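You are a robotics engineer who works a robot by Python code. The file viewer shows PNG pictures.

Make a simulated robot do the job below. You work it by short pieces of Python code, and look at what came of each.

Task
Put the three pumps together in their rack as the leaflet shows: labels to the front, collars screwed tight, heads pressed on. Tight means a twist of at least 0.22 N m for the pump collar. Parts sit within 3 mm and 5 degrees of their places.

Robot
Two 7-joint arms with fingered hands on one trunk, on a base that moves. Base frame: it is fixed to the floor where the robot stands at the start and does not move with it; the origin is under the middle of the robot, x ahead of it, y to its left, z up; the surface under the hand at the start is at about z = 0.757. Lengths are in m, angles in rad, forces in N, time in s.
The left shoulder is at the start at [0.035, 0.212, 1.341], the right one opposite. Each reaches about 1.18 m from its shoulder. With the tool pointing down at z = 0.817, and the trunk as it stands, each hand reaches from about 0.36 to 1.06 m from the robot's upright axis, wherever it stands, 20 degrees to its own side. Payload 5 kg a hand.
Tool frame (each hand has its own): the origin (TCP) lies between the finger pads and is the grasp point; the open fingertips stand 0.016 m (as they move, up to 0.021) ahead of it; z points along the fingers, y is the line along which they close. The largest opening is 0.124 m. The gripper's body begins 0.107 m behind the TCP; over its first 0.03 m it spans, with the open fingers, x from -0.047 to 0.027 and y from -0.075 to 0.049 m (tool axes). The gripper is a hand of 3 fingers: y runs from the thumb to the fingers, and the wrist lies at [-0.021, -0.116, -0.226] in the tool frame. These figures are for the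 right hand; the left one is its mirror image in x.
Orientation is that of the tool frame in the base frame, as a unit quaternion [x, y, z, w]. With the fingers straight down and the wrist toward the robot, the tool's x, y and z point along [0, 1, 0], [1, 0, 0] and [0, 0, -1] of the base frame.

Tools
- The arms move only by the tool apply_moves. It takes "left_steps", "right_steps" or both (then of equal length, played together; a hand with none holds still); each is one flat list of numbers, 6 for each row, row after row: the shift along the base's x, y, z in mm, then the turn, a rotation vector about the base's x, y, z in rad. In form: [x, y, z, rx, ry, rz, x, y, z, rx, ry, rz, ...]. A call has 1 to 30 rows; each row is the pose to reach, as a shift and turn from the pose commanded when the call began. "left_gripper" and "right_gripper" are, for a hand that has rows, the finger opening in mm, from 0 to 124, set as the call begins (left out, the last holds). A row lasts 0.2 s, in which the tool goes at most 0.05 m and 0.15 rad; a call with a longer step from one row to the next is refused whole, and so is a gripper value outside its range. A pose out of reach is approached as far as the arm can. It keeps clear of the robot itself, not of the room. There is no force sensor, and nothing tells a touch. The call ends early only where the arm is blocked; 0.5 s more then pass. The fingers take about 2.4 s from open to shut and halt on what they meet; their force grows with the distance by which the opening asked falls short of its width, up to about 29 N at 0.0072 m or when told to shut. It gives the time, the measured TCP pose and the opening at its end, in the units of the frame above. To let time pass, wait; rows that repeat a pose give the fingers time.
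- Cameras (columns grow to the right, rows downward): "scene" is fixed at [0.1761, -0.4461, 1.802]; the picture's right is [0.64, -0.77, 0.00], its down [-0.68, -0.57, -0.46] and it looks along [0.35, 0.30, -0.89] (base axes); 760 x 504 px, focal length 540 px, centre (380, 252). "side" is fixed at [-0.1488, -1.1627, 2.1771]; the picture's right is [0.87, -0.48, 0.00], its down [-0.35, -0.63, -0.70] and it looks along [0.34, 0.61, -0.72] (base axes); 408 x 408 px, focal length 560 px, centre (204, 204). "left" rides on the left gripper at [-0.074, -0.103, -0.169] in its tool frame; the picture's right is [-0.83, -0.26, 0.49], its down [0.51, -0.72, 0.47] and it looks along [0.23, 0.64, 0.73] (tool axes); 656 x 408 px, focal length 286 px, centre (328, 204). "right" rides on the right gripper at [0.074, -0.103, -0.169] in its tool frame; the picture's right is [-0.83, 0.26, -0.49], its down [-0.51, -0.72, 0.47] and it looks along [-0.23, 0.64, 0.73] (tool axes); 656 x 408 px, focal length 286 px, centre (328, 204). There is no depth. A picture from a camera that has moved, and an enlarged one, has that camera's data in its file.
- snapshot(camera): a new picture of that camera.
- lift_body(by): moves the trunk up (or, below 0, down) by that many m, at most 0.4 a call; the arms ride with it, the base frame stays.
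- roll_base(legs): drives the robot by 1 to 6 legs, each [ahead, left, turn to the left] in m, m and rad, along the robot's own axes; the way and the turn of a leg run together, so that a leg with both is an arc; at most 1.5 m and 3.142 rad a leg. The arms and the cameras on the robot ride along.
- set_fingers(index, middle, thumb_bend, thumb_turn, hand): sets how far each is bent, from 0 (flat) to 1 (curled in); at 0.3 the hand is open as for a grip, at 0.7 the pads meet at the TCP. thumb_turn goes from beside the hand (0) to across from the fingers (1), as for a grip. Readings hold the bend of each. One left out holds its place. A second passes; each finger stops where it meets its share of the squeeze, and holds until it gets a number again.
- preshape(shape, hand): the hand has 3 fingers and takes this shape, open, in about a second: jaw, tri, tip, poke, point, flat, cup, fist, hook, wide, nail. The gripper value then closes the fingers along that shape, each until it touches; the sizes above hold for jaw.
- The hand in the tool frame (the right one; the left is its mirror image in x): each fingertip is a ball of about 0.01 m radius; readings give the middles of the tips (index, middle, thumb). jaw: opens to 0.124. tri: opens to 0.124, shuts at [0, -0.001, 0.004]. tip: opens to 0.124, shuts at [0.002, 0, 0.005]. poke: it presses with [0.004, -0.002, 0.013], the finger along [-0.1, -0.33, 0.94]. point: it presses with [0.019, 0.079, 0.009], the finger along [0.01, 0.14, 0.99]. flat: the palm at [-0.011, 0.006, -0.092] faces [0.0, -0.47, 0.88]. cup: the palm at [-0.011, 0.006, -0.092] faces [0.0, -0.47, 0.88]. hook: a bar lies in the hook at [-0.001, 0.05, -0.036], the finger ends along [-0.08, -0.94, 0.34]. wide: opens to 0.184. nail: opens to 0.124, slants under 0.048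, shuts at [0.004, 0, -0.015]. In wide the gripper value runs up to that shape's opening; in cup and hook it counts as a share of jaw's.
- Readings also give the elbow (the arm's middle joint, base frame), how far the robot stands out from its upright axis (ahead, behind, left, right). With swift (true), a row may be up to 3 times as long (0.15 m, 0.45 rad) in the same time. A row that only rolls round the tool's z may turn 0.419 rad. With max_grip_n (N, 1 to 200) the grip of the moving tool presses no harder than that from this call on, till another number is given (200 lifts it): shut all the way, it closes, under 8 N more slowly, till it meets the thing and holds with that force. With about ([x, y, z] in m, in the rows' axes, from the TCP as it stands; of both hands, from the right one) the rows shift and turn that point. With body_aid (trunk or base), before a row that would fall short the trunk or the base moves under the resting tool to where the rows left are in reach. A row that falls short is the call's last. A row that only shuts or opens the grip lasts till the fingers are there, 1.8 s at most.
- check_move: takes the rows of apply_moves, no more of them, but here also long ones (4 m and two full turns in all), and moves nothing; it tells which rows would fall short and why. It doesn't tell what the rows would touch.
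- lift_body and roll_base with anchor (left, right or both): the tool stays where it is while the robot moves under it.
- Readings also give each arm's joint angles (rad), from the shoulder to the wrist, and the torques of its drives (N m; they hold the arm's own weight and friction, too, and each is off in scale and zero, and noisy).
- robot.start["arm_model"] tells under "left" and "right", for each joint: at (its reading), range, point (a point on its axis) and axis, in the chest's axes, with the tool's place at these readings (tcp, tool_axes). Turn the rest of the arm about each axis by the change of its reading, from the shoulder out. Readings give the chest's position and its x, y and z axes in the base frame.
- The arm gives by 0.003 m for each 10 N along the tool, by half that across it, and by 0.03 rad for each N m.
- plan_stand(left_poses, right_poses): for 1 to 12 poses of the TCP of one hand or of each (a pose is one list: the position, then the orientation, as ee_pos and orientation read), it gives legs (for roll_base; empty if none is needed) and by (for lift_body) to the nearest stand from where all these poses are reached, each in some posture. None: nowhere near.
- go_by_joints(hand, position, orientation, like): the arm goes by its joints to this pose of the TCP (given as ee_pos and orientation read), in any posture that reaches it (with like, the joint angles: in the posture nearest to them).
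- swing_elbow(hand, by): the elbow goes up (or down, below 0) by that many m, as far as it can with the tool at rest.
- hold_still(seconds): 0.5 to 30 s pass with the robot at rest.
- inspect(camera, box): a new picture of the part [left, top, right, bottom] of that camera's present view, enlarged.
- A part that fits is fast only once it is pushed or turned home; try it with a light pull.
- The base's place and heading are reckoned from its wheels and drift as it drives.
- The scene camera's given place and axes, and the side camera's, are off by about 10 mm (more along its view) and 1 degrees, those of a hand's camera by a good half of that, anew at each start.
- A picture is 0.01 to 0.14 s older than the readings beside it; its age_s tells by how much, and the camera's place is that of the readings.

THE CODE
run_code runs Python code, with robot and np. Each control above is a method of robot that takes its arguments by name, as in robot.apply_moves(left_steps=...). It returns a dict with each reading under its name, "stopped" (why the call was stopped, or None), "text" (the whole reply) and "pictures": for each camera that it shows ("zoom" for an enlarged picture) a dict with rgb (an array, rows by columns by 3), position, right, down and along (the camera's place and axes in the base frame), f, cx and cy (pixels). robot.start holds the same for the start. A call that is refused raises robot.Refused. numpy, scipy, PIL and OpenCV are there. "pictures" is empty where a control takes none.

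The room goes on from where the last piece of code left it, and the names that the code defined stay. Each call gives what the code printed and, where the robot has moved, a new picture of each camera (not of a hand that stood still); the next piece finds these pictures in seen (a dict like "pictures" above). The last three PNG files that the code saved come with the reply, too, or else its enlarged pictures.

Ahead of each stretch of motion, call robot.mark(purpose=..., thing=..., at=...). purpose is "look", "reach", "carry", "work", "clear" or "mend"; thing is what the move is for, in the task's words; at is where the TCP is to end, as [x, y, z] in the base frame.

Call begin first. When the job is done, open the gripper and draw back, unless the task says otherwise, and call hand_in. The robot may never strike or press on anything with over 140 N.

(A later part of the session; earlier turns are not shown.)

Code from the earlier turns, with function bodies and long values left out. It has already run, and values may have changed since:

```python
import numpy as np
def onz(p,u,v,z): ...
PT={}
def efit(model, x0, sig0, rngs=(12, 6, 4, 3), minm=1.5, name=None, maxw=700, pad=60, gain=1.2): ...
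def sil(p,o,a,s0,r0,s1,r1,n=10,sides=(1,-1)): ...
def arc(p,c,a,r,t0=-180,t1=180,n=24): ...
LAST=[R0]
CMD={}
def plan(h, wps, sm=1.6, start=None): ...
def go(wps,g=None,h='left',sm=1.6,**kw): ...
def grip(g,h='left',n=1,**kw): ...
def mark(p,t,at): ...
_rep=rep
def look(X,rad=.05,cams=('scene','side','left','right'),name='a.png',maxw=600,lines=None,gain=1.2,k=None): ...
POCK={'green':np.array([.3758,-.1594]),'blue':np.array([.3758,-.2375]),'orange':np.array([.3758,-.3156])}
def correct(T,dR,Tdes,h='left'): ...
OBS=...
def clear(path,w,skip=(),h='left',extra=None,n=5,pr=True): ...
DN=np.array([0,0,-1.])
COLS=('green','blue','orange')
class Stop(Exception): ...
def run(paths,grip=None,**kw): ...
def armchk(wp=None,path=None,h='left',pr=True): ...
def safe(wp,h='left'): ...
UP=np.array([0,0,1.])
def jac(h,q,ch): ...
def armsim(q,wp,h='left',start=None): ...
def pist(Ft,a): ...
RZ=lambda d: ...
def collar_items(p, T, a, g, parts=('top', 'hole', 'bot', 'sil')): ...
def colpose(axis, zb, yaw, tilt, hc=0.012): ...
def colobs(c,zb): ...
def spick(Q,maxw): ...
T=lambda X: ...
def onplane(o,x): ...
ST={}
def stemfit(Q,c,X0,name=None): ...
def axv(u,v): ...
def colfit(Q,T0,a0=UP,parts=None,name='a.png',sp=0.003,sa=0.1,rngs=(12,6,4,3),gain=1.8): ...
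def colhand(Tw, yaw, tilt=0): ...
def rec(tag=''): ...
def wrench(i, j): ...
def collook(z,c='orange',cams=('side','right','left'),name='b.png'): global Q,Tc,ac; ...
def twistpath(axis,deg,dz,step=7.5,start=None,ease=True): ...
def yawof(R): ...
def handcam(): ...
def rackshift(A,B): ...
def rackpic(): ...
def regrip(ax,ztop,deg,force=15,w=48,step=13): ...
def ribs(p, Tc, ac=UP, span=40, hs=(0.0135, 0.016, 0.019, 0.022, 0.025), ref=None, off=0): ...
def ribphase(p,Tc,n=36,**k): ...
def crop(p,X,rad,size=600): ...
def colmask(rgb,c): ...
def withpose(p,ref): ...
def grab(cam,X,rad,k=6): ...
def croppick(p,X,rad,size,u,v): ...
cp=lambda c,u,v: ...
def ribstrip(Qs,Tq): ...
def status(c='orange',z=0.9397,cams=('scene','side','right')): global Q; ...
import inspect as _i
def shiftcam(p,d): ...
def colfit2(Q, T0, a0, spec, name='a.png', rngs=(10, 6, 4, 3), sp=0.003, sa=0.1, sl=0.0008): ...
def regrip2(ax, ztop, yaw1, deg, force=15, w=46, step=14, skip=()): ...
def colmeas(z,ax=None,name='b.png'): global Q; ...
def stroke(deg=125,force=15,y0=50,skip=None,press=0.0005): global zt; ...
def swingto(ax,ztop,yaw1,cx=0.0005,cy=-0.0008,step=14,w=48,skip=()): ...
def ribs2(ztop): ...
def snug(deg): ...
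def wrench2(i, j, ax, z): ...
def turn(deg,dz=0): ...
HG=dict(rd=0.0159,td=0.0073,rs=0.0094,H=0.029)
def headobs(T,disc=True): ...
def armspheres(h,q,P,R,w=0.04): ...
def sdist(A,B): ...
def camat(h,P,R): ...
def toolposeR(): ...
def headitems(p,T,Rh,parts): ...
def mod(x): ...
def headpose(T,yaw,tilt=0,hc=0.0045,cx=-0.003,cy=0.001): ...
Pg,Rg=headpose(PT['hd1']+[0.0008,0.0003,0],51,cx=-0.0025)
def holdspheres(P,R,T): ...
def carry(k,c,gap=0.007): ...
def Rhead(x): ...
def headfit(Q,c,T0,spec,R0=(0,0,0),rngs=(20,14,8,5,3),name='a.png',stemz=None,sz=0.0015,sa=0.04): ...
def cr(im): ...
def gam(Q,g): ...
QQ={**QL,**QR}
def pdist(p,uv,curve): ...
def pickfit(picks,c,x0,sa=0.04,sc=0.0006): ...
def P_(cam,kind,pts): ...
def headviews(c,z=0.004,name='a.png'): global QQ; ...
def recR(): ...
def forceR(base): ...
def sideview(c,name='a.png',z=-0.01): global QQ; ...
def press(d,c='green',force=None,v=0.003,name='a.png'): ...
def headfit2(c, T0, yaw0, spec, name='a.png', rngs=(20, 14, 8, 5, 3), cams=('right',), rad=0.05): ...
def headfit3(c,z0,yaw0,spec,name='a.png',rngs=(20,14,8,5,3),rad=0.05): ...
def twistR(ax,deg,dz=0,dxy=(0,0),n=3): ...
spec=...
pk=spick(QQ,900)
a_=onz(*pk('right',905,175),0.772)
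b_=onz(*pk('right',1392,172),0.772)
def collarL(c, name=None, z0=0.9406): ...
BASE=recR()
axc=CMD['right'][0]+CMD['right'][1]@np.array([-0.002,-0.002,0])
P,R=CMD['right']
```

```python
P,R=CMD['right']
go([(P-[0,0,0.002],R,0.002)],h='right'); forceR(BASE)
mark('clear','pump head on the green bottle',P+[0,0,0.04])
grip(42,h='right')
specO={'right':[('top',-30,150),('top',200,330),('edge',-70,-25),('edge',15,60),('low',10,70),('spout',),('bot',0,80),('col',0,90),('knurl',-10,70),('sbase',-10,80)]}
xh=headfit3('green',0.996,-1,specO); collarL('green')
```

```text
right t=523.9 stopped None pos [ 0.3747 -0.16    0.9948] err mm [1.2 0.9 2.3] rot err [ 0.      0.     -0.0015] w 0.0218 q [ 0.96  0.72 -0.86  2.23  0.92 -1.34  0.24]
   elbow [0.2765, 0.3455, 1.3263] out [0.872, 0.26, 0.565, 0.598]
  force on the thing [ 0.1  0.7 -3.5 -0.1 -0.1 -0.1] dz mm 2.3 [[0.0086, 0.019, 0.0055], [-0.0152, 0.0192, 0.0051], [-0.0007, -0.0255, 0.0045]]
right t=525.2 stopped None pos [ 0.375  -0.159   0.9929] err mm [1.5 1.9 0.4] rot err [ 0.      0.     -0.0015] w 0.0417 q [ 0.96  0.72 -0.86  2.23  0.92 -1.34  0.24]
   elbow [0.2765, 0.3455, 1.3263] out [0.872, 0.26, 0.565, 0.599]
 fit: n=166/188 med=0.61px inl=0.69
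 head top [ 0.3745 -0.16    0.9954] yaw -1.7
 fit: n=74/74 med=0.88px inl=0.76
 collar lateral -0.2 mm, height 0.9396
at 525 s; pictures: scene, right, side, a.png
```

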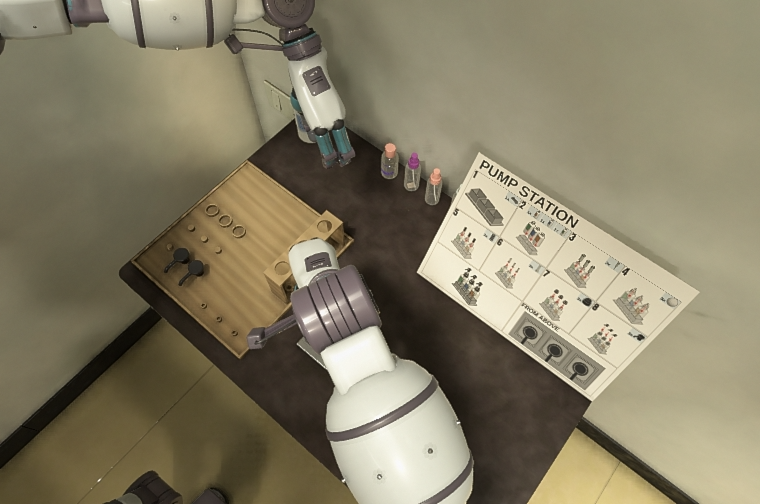

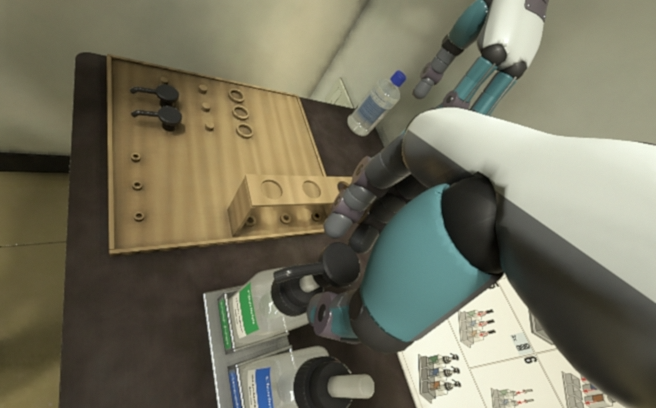

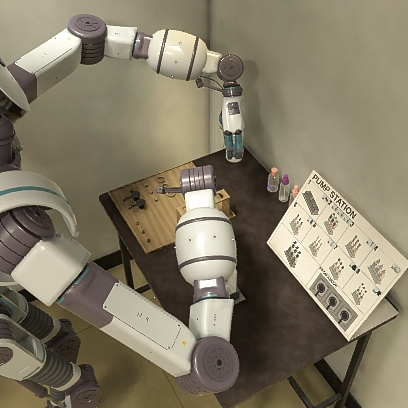

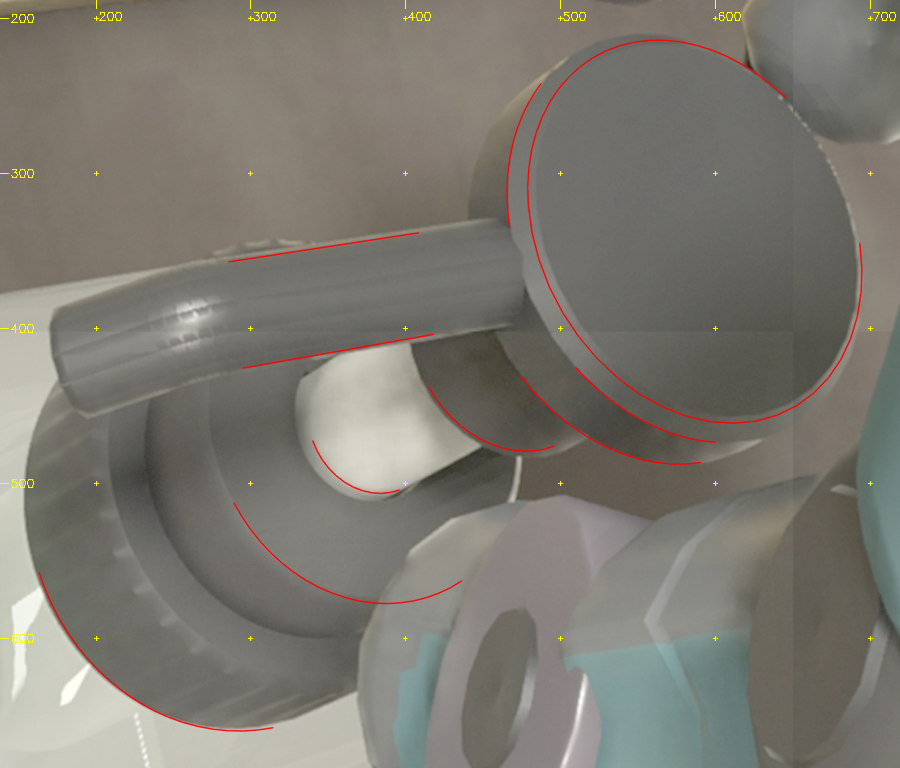

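```python
OBS['head_green']=headobs([0.3745,-0.1605,0.997])
def fetch(k):
    global Pg,Rg
    P,R=CMD['right']
    Pg,Rg=headpose(PT[k]+[-0.0004,0.0003,0],51,hc=0.004,cx=-0.0025)
    wp=[(P+[0,0,0.04],None,0.015)]
    if P[1]<-0.2: wp+=[([0.35,-0.16,1.05],Rg)]
    wp+=[([0.325,-0.06,1.03],Rg),([0.305,PT[k][1]-0.06,0.90],Rg),(Pg+[0,0,0.06],Rg),(Pg+[0,0,0.03],Rg,0.025)]
    path=plan('right',wp); o=clear(path[2:],0.042,h='right')
    if o[0][0]<0.004: raise Stop('tight')
    safe(wp,h='right')
    run({'right':path[:3]})
    mark('reach','pump head',Pg)
    r=run({'right':path[3:]},{'right':37})
    Q=look(PT[k]+[0,0,0.015],0.06,('right',),name=None); p=Q['right']
    def mod(x): return headitems(p,np.r_[x[:2],0.7937],RZ(x[2]),[('top',150,330),('spout',)])
    x=efit(mod,np.r_[PT[k][:2]+[0.0014,0.0018],0],[.003,.003,3],rngs=(20,12,6,3),minm=0.5,name='a.png',maxw=800,gain=2); print('seen',x,'less known',(x[:2]-PT[k][:2])*1000)
fetch('hd2')
Qs=look([ST[c]-[0,0,0.0] for c in COLS],0.055,('scene','side','left'),name='b.png',maxw=630,k=6)
```

```text
clear: head_green 19mm(row0,s0), hd2 20mm(row13,s0), hd3 20mm(row13,s26), st_green 39mm(row0,s26), rings 42mm(row13,s13)
arm: ok True elbow ymax -0.336 end [ 0.17 -0.34  0.96] forearm [('head_green', 25), ('st_green', 66)] q [ 0.9   0.07 -1.3   1.76  0.33 -1.28  0.55]
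right t=526.3 stopped None pos [ 0.3728 -0.1581  1.0245] err mm [ 0.2  0.9 -0.2] rot err [-0.0006 -0.0019 -0.0009] w 0.0416 q [ 1.    0.71 -0.84  2.25  0.96 -1.39  0.26]
   elbow [0.2757, 0.3439, 1.3246] out [0.872, 0.26, 0.565, 0.595]
right t=529.3 stopped None pos [0.3087 0.1942 0.8227] err mm [ 1.1  1.4 -1. ] rot err [-0.0012  0.0026  0.0018] w 0.0381 q [ 0.9   0.06 -1.3   1.75  0.33 -1.27  0.54]
   elbow [0.2748, 0.3462, 1.3258] out [0.872, 0.26, 0.564, 0.289]
 fit: n=44/44 med=0.69px inl=0.80
seen [ 0.3092  0.1929 -1.0736] less known [-1.3813  1.2719]
at 529 s; pictures: scene, right, side, a.png, b.png
```

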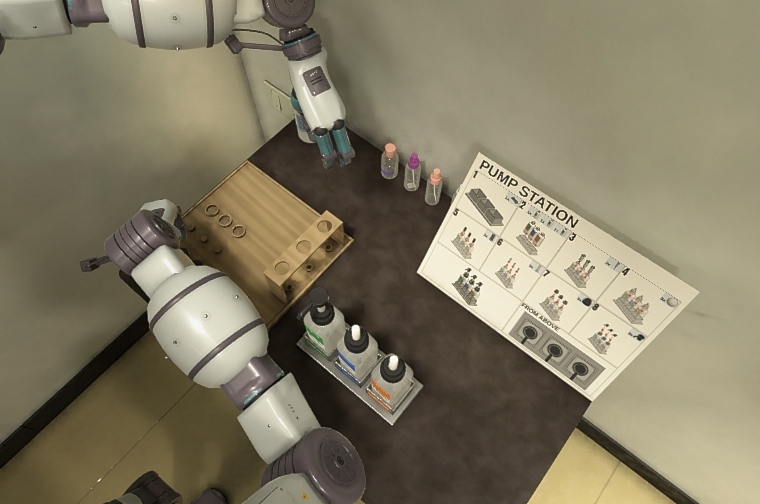

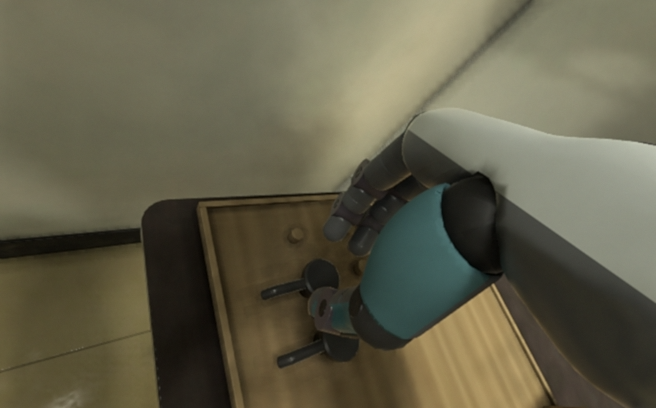

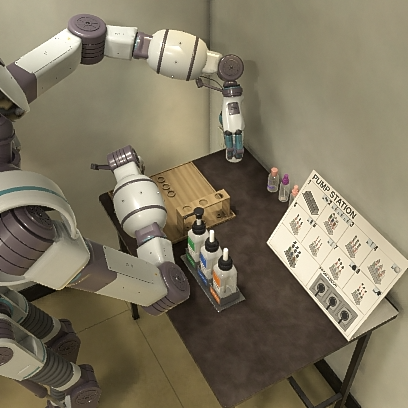

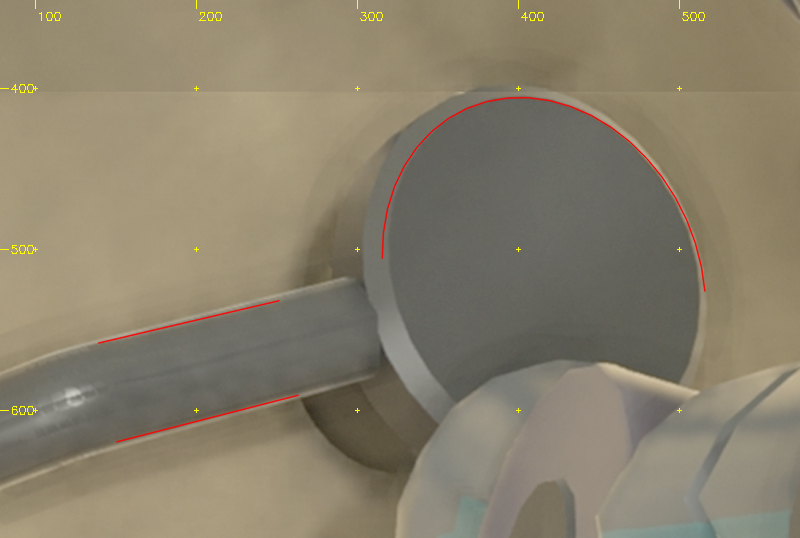

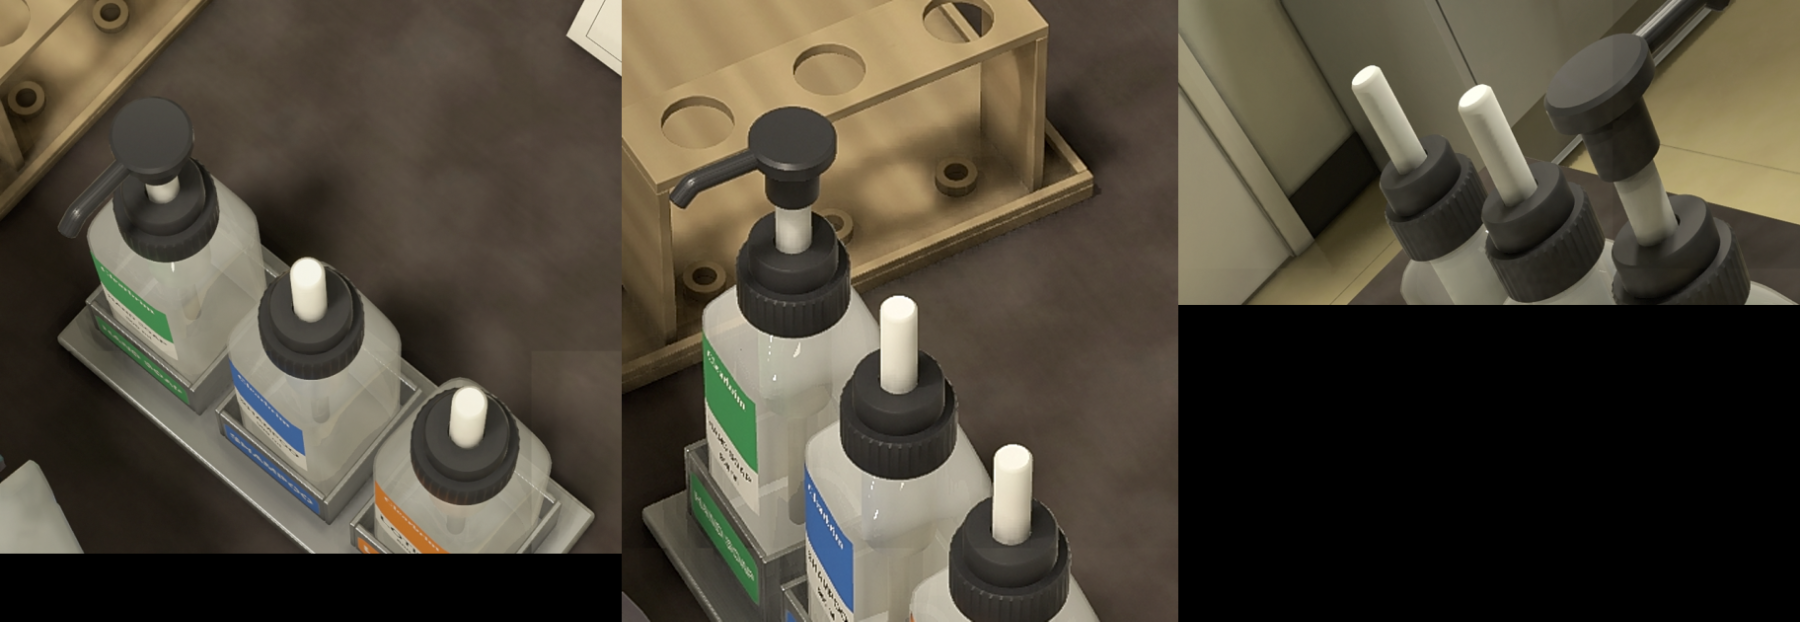

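```python
def headcheck(c,name='a.png',z0=0.997,yaw0=-1):
    Q=look(np.r_[ST[c][:2]+[-0.012,0],0.97],0.05,('scene','side'),name=None,k=6)
    def mod(x):
        it=[]
        for cam,p in Q.items():
            it+=headitems(p,x[:3],RZ(x[3]),[('edge',100,260),('low',-10,75),('spout',)]+([('bot',-75,75),('sil',0,0.019),('sil',1,0.019)] if cam=='side' else [('bot',-30,30)]))
            C=x[4:7]
            it+=arc(p,C-[0,0,0.031],UP,0.021,-65,65,20)
            if cam=='side': it+=sil(p,C,DN,0.013,0.0212,0.029,0.0212,8)+sil(p,C,DN,0.001,0.016,0.009,0.016,5)
        return it
    x=efit(mod,np.r_[ST[c][:2],z0,yaw0,ST[c][:2],0.9406],[.002,.002,.003,5,.002,.002,.001],rngs=(10,6,4,3),minm=0.5,name=name,maxw=800,gain=1.8,pad=25)
    print(c,'head top',x[:3],'yaw %.1f'%x[3],'collar',x[4:7],'head-collar %.1f mm'%((x[2]-x[6])*1000),'off pocket mm',((x[:2]-POCK[c][:2])*1000).round(1),((x[4:6]-POCK[c][:2])*1000).round(1)); return x
xg=headcheck('green')
OBS['head_green']=headobs(xg[:3])
wp=[(Pg,Rg,0.008)]
armchk(wp,h='right')
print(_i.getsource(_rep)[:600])
```

```text
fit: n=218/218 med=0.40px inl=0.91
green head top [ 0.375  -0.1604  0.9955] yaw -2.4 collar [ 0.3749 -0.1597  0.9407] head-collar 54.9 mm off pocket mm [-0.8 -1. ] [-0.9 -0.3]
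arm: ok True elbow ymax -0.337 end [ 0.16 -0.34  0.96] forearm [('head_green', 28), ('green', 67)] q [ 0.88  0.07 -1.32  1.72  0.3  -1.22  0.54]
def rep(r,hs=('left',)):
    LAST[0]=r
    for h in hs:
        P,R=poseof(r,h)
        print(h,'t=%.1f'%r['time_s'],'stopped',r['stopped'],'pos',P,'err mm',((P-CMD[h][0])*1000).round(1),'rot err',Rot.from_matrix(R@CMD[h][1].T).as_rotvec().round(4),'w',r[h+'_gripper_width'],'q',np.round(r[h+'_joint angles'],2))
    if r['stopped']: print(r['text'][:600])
at 529 s; pictures: a.png
```

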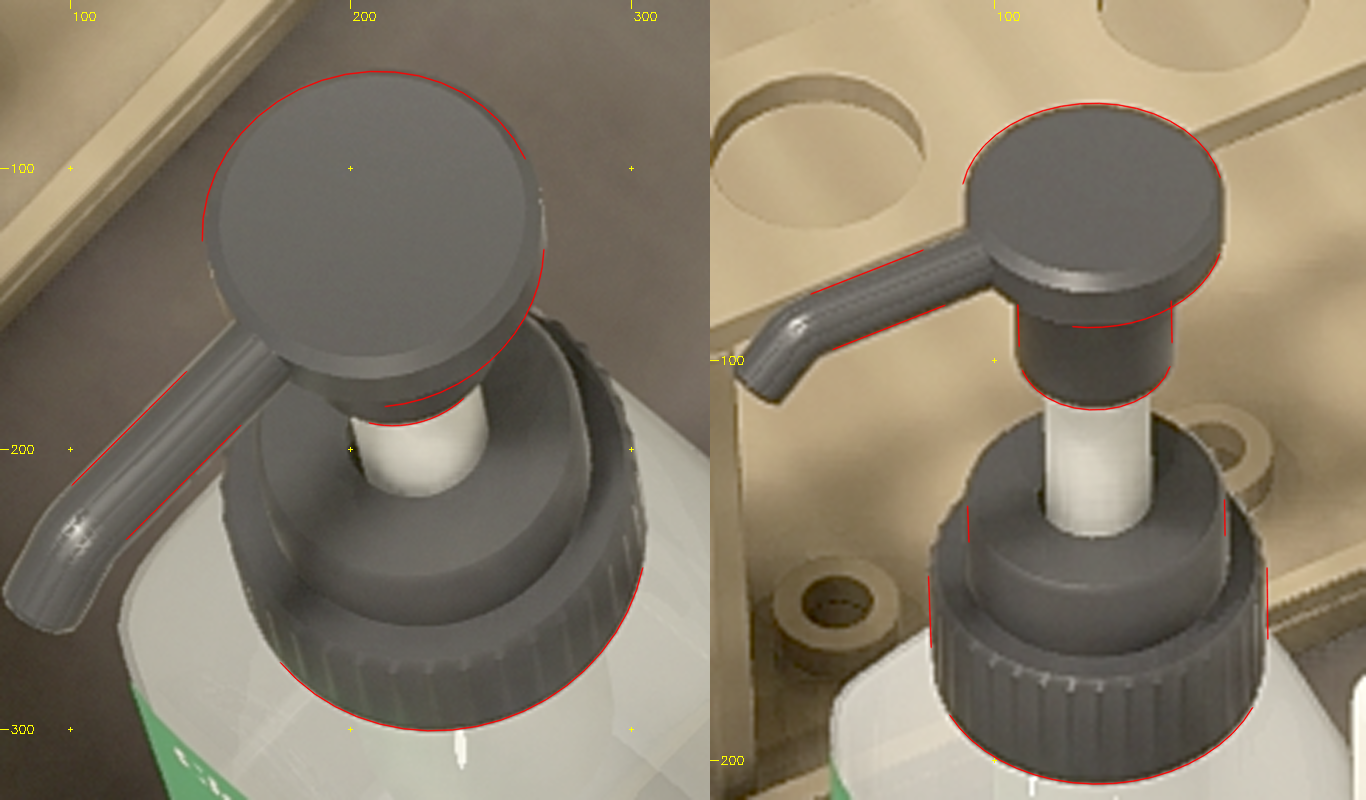

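```python
def take_head(k):
    go([(Pg+[0,0,0.015],Rg,0.012),(Pg,Rg,0.008)],h='right')
    r=grip(0,h='right',max_grip_n=7); print(r['right_fingertips'])
    Q=look(PT[k]+[-0.005,0,0.0],0.05,('right',),maxw=700,gain=1.8,name='c.png')
    if not 0.02<r['right_gripper_width']<0.03: raise Stop('odd width')
for c in ('blue','orange'):
    Qs=look(ST[c]-[0,0,0.015],0.035,('scene','side'),name=None); x=stemfit(Qs,c,ST[c]); ST[c]=x[:3]; print(c,x)
take_head('hd2')
def carry(k,c,gap=0.006,bias=(-0.0005,-0.002,0.001)):
    P,R=CMD['right']; T=PT[k]; ex=holdspheres(P,R,T); OBS.pop(k,None)
    Ph=P+(ST[c]+[0,0,gap+HG['H']]-T)+bias
    mark('carry','pump head for the %s bottle'%c,Ph-[0,0,0.02])
    wp=[(P+[0,0,0.02],None,0.01),(P+[0,-0.005,0.07],None,0.03),([0.305,0.03,0.99],None),([0.325,-0.10,1.05],None)]
    wp+=[([0.36,ST[c][1]+0.04,1.05],None)]
    wp+=[(Ph+[0,0,0.014],None,0.03),(Ph,None,0.012)]
    o=clear(plan('right',wp)[3:],0.026,h='right',extra=ex,skip=('st_'+c,))
    if o[0][0]<0.008: raise Stop('tight')
    safe(wp,h='right')
    r=go(wp,g=0,h='right',max_grip_n=17); print(r['right_fingertips'],r['right_elbow']); return r
carry('hd2','blue')
headviews('blue',0.005)
```

```text
fit: n=60/60 med=0.31px inl=0.98
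blue [ 0.376  -0.2367  0.9782  0.0066]
 fit: n=60/60 med=0.12px inl=0.92
orange [ 0.3758 -0.315   0.9788  0.0065]
right t=530.6 stopped None pos [0.3092 0.1952 0.7928] err mm [ 1.6  2.4 -0.9] rot err [-0.0012  0.0026  0.0018] w 0.0381 q [ 0.88  0.06 -1.31  1.71  0.3  -1.22  0.53]
   elbow [0.2748, 0.3462, 1.3258] out [0.872, 0.26, 0.564, 0.289]
right t=531.7 stopped None pos [0.3093 0.1953 0.793 ] err mm [ 1.7  2.5 -0.7] rot err [0.0007 0.0019 0.0018] w 0.0237 q [ 0.88  0.06 -1.31  1.71  0.3  -1.22  0.53]
   elbow [0.2748, 0.3462, 1.3258] out [0.872, 0.26, 0.565, 0.289]
[[0.0103, 0.0202, 0.0058], [-0.0158, 0.0212, 0.0054], [-0.0004, -0.0239, 0.0035]]
clear: head_green 26mm(row12,s60), hd3 30mm(row0,s60), col_blue 44mm(row16,s60), st_green 45mm(row12,s60), blue 45mm(row16,s60)
arm: ok True elbow ymax -0.338 end [ 0.09 -0.69  1.09] forearm [('head_green', 27), ('green', 68)] q [ 0.89  0.87 -0.72  2.27  1.04 -1.3   0.17]
right t=536.4 stopped None pos [ 0.3736 -0.2363  1.0145] err mm [1.1 1.3 0.3] rot err [0.0007 0.0019 0.0018] w 0.022 q [ 0.9   0.87 -0.74  2.27  1.04 -1.3   0.18]
   elbow [0.2748, 0.3462, 1.3258] out [0.872, 0.26, 0.565, 0.654]
[[0.009, 0.0178, 0.0054], [-0.0167, 0.0193, 0.0051], [0.0002, -0.0227, 0.0034]] [0.0906, -0.6925, 1.0975]
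at 536 s; pictures: scene, right, side, c.png, a.png
```

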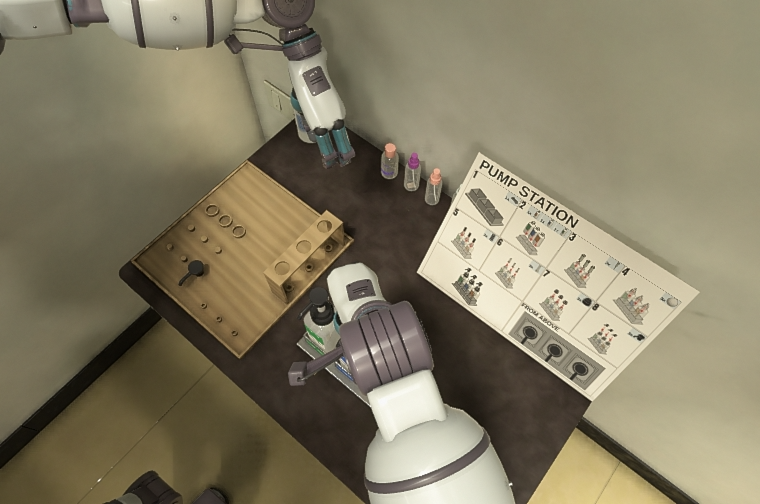

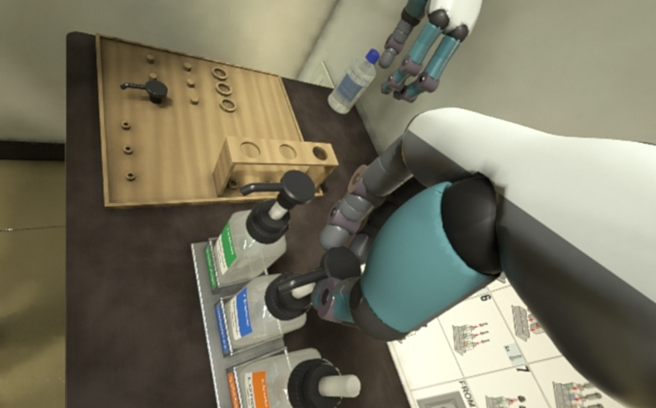

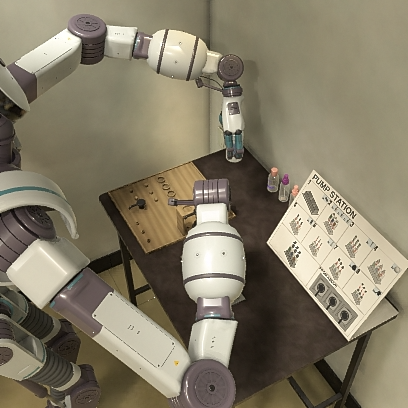

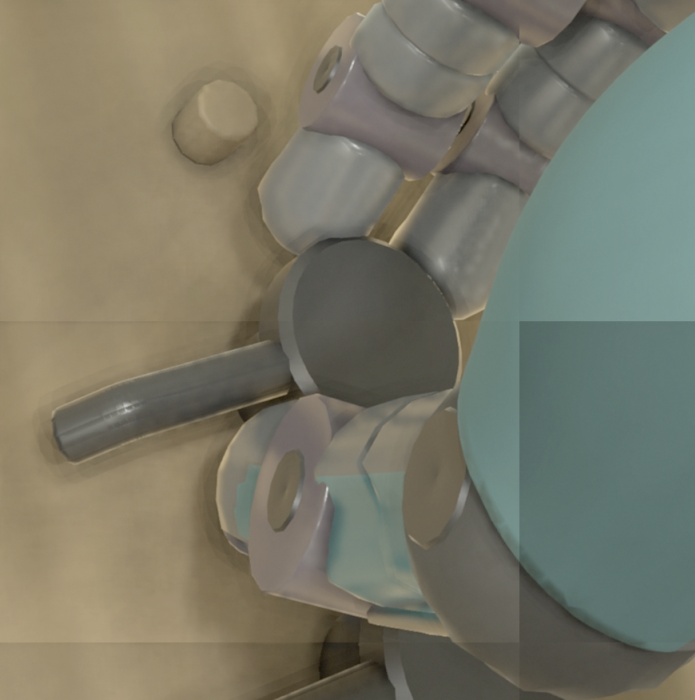

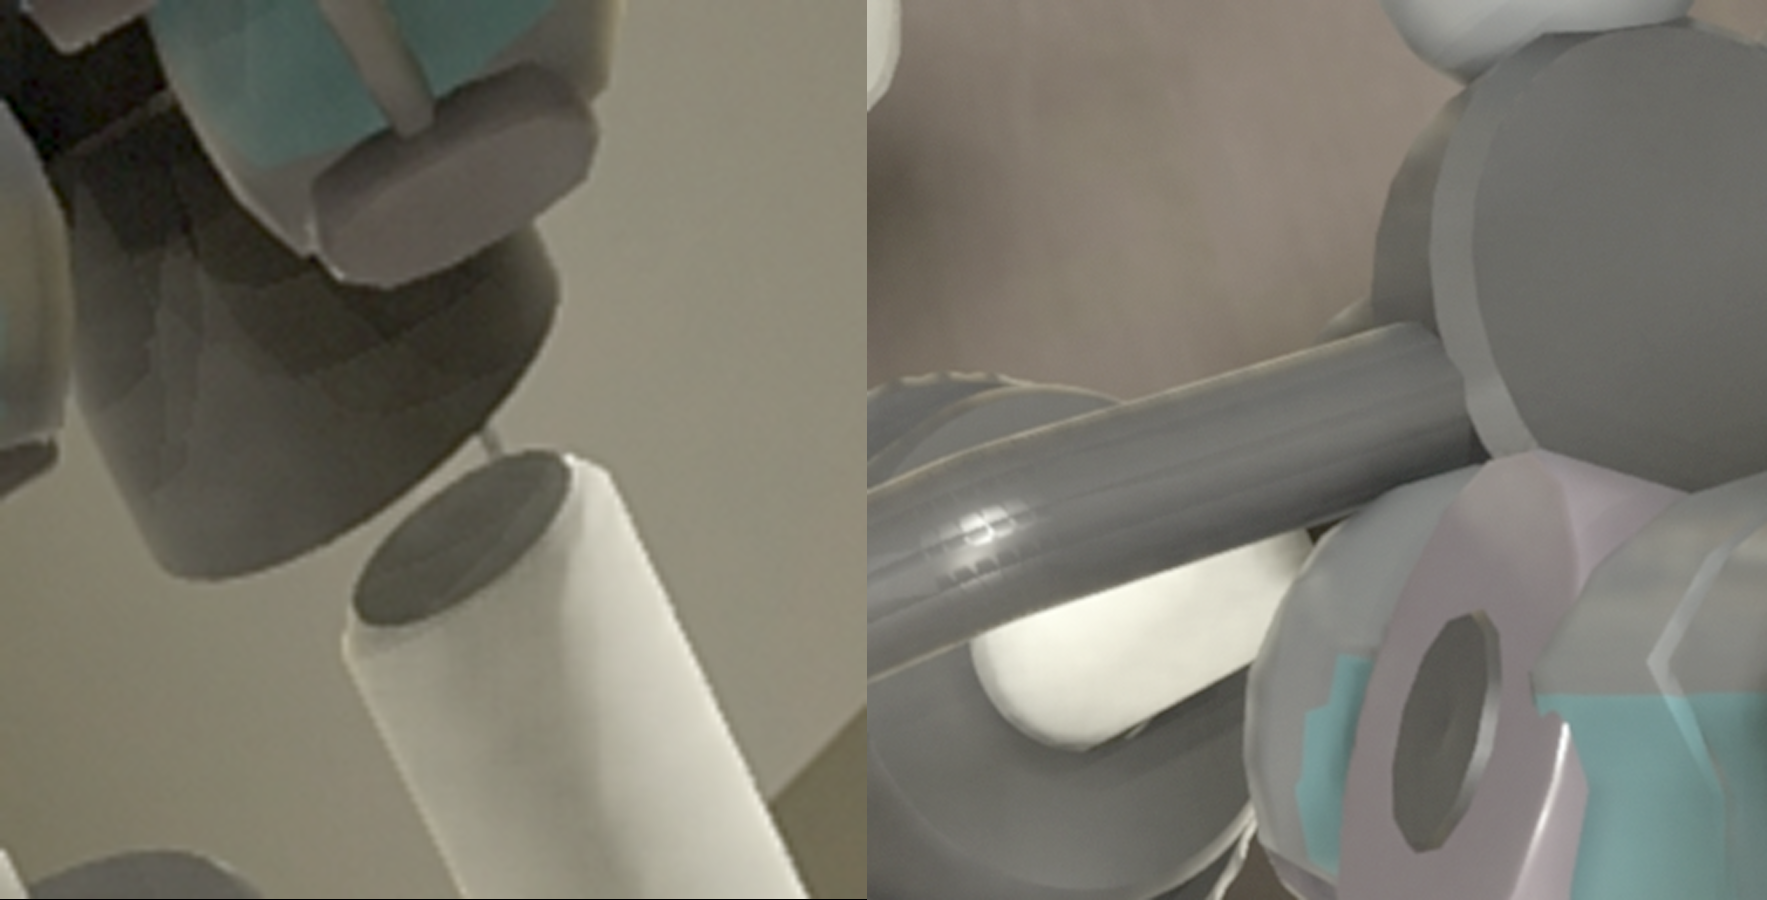

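```python
pk=spick(QQ,900)
picks=P_('left','bot',[(170,572),(215,581),(280,566),(350,532),(420,480),(480,425),(530,365),(555,315)])+P_('left','sil0',[(78,400),(155,555)])+P_('left','sil1',[(535,222),(556,275)])
picks+=P_('left','stop',[(353,600),(375,625),(420,620),(480,585),(540,530),(570,480),(555,452),(500,457),(440,492),(385,545)])+P_('left','stem0',[(345,660),(465,895)])+P_('left','stem1',[(615,485),(808,895)])
picks+=P_('right','bot',[(1318,338),(1340,312),(1368,298),(1308,530),(1315,545)])
picks+=P_('right','low',[(1371,290),(1385,200),(1420,135)])+P_('right','edge',[(1430,240),(1445,140),(1443,335),(1470,420)])+P_('right','top',[(1471,240),(1490,130),(1485,345),(1530,445)])
picks+=P_('right','spout0',[(1020,437),(1390,325)])+P_('right','spout1',[(1020,620),(1370,505)])
picks+=P_('right','stem1',[(1120,737),(1255,665)])+P_('right','sbase',[(971,645),(995,705),(1040,740),(1085,750)])
xp=pickfit(picks,'blue',np.r_[ST['blue']+[0,0,0.036],0,0.0,2])
```

```text
res [ 0.1   0.1   0.08  0.04 -0.14 -0.14 -0.02  0.09 -0.11  0.03 -0.26 -0.08 -0.23 -0.42 -0.34 -0.53 -0.61 -0.54 -0.38 -0.14 -0.22 -0.34  0.03 -0.07
  0.09  0.09 -0.2   0.01 -0.05 -0.12 -0.05  0.09  0.02 -0.19  0.15  0.35  0.02  0.24 -0.29 -0.06 -0.17 -0.04  0.27  0.33 -0.18 -0.18  0.07  0.05
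  0.31  0.12 -0.08  0.03]
 head top [ 0.3777 -0.2379  1.014 ] tilt [-0.0012  0.0048] +- [0.0059 0.0075] yaw 2.6 cam [-0.0003 -0.0003  0.0004] [-0.0018  0.0003  0.    ] r [0.0097 0.016 ]
 socket mouth - stem top [ 1.5125 -1.1442  6.8337]
at 536 s; pictures: none, as the robot has not moved
```

```python
Bm=ST['blue']+[0.0015,-0.00115,0.0068]
Pn,Rn=correct(Bm,RZ(-3.2),ST['blue']+[0,0,0.003],h='right')
go([(Pn+[0,0,0.002],Rn,0.003),(Pn,Rn,0.003)],h='right')
headviews('blue',0.003)
```

```text
right t=537.3 stopped None pos [ 0.3714 -0.2356  1.01  ] err mm [ 0.3  0.6 -0.4] rot err [0.0007 0.0019 0.0045] w 0.022 q [ 0.89  0.87 -0.74  2.29  0.99 -1.31  0.24]
   elbow [0.2797, 0.3482, 1.3279] out [0.872, 0.26, 0.565, 0.653]
at 537 s; pictures: scene, right, side, a.png
```

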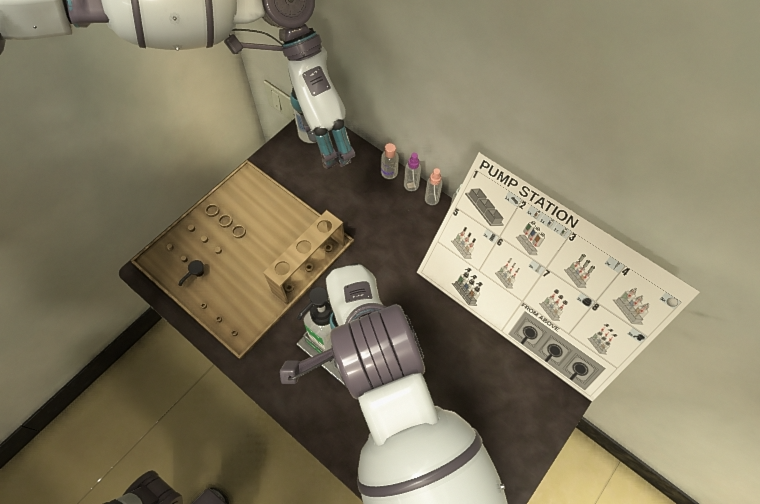

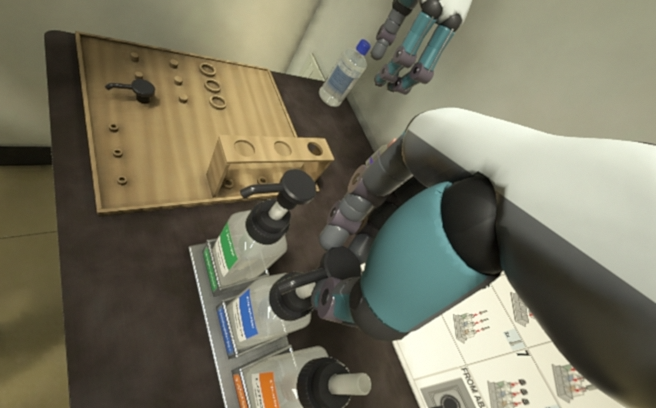

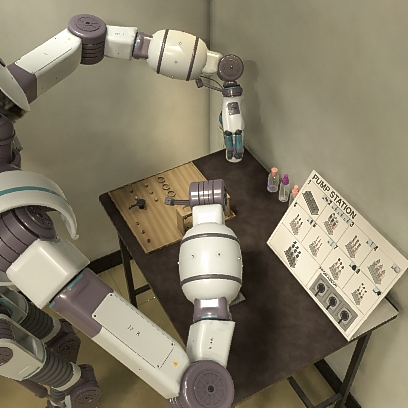

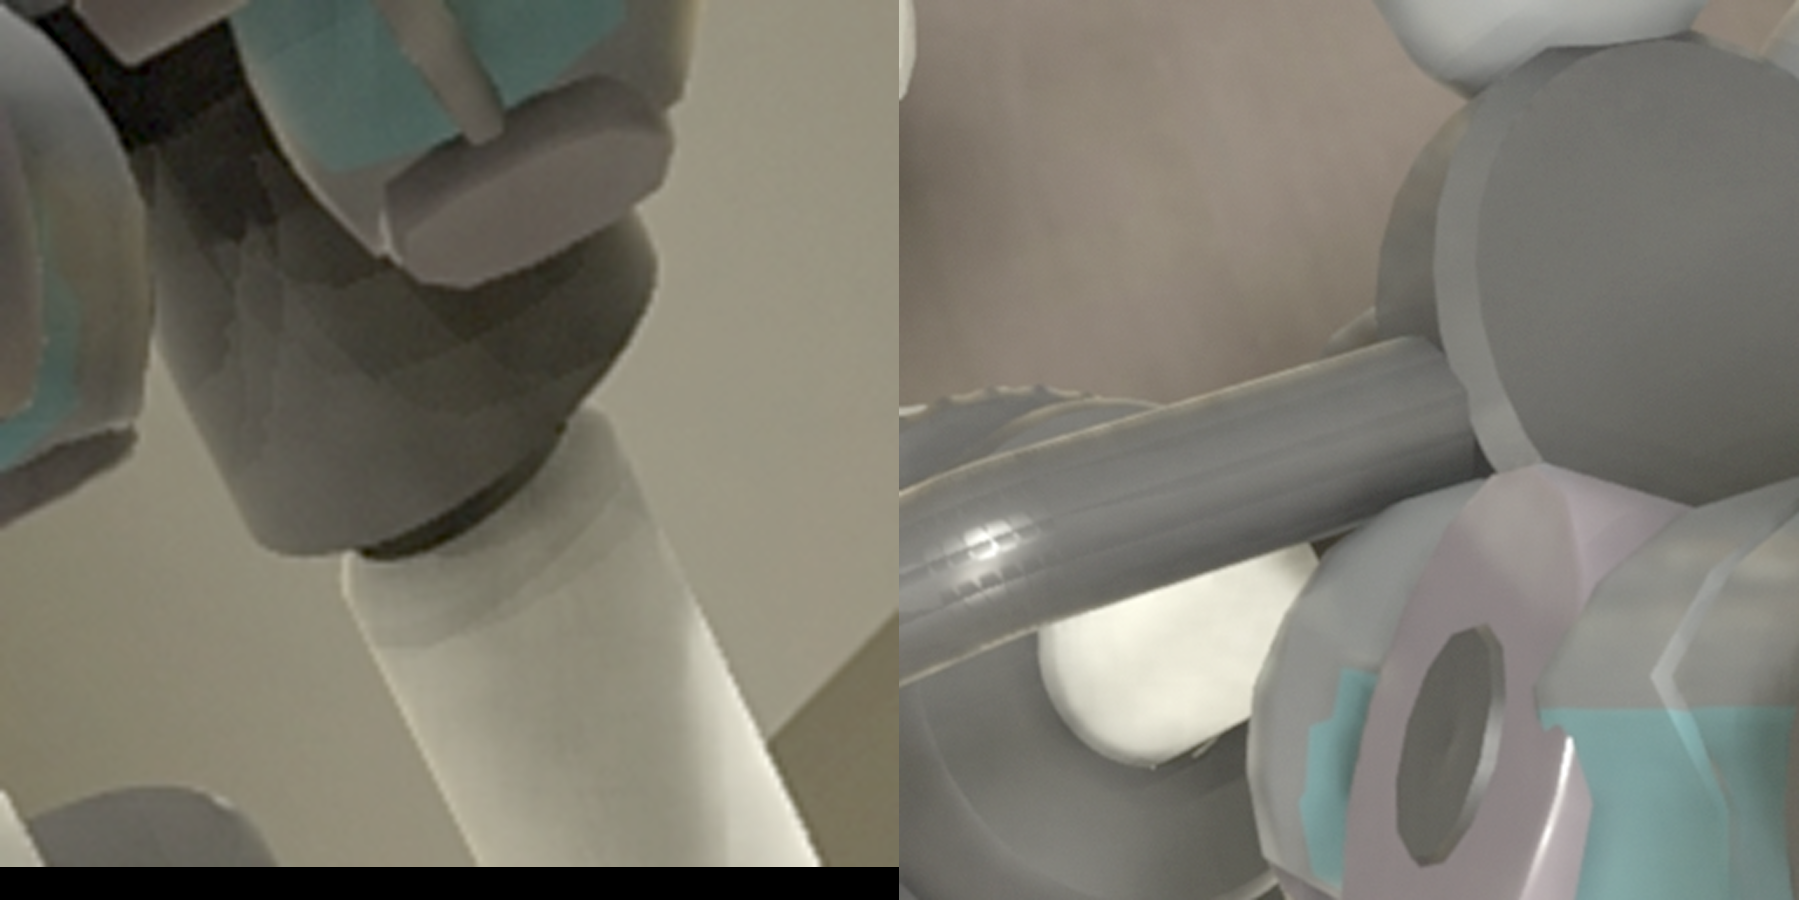

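```python
pk=spick(QQ,900)
picks=P_('left','bot',[(265,548),(305,556),(350,549),(585,402),(620,355),(648,310),(658,272)])+P_('left','sil0',[(157,350),(248,530)])+P_('left','sil1',[(636,210),(655,255)])
picks+=P_('left','stop',[(360,555),(400,560),(450,540),(500,503),(545,460),(566,425)])+P_('left','stem0',[(345,598),(480,865)])+P_('left','stem1',[(615,432),(822,865)])
picks+=P_('right','bot',[(1325,350),(1345,324),(1373,308),(1311,545),(1320,562)])
picks+=P_('right','low',[(1376,300),(1390,210),(1427,145)])+P_('right','edge',[(1435,250),(1450,155),(1447,345),(1474,430)])+P_('right','top',[(1476,250),(1495,140),(1490,355),(1535,455)])
picks+=P_('right','spout0',[(1030,451),(1395,337)])+P_('right','spout1',[(1030,632),(1370,520)])
picks+=P_('right','stem1',[(1175,756),(1250,717)])+P_('right','sbase',[(1038,650),(1055,710),(1100,755),(1145,767)])
xp=pickfit(picks,'blue',np.r_[ST['blue']+[0,0,0.032],0,0.0,-0.5])
```

```text
res [ 0.05 -0.01 -0.05  0.07 -0.03  0.13  0.2   0.    0.03 -0.16 -0.08 -0.13  0.11  0.07 -0.12 -0.09 -0.17  0.04 -0.02  0.3   0.14 -0.48 -0.12  0.
 -0.19 -0.14  0.05  0.03 -0.18  0.09  0.22  0.02  0.27 -0.36 -0.06 -0.22 -0.02  0.21  0.28 -0.13 -0.29  0.31  0.3   0.38  0.23  0.11  0.05]
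 head top [ 0.3754 -0.236   1.0102] tilt [-0.0062  0.0051] +- [0.0064 0.0076] yaw -0.1 cam [-0.0002 -0.0001  0.0009] [-0.0003 -0.0016  0.0001] r [0.0098 0.0157]
 socket mouth - stem top [-0.7664  0.5616  3.0177]
at 537 s; pictures: none, as the robot has not moved
```

```python
def presshome(c,dxy,gap):
    global BASE
    BASE=recR(); P,R=CMD['right']; P=P+np.r_[dxy,0]; D=gap+0.0228
    mark('work','pump head on the %s bottle'%c,P-[0,0,gap+0.012])
    go([(P-[0,0,0.001],R,0.002),(P-[0,0,D],R,0.004)],h='right'); pk_=LAST[0]; cz=CMD['right'][0][2]
    go([(P-[0,0,D-0.0085],R,0.006)],h='right',sm=0.5); fin=LAST[0]
    LAST[0]=pk_; print('at the peak: TCP %.4f cmd %.4f'%(pk_['right_ee_pos'][2],cz)); forceR(BASE); LAST[0]=fin
    print('eased off: TCP %.4f'%fin['right_ee_pos'][2]); forceR(BASE)
presshome('blue',[0.0006,-0.0005],0.003)
sideview('blue','b.png')
xh=headfit3('blue',0.9945,0,spec)
```

```text
right t=539.4 stopped None pos [ 0.3719 -0.234   0.992 ] err mm [0.2 2.7 7.4] rot err [ 0.0067 -0.0047  0.0019] w 0.0237 q [ 0.86  0.87 -0.74  2.27  0.96 -1.27  0.23]
   elbow [0.2773, 0.3488, 1.3274] out [0.87, 0.26, 0.565, 0.652]
right t=540.2 stopped None pos [ 0.3724 -0.2346  0.9941] err mm [0.7 2.1 1. ] rot err [0.0026 0.0011 0.0019] w 0.0234 q [ 0.87  0.87 -0.74  2.28  0.97 -1.28  0.23]
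   elbow [0.2762, 0.349, 1.3275] out [0.872, 0.26, 0.565, 0.652]
at the peak: TCP 0.9920 cmd 0.9846
  force on the thing [ -0.1  -0.5 -19.    0.   -0.1  -0. ] dz mm -1.1 [[0.009, 0.0181, 0.0041], [-0.0165, 0.0205, 0.003], [0.0002, -0.0227, 0.0034]]
eased off: TCP 0.9941
  force on the thing [-0.4 -0.2 -2.1  0.  -0.   0.1] dz mm 1.0 [[0.0087, 0.0183, 0.0046], [-0.0165, 0.0205, 0.003], [0.0002, -0.0227, 0.0034]]
 fit: n=159/174 med=0.85px inl=0.67
 head top [ 0.3755 -0.2366  0.9951] yaw 0.7
at 540 s; pictures: scene, right, side, b.png, a.png
```

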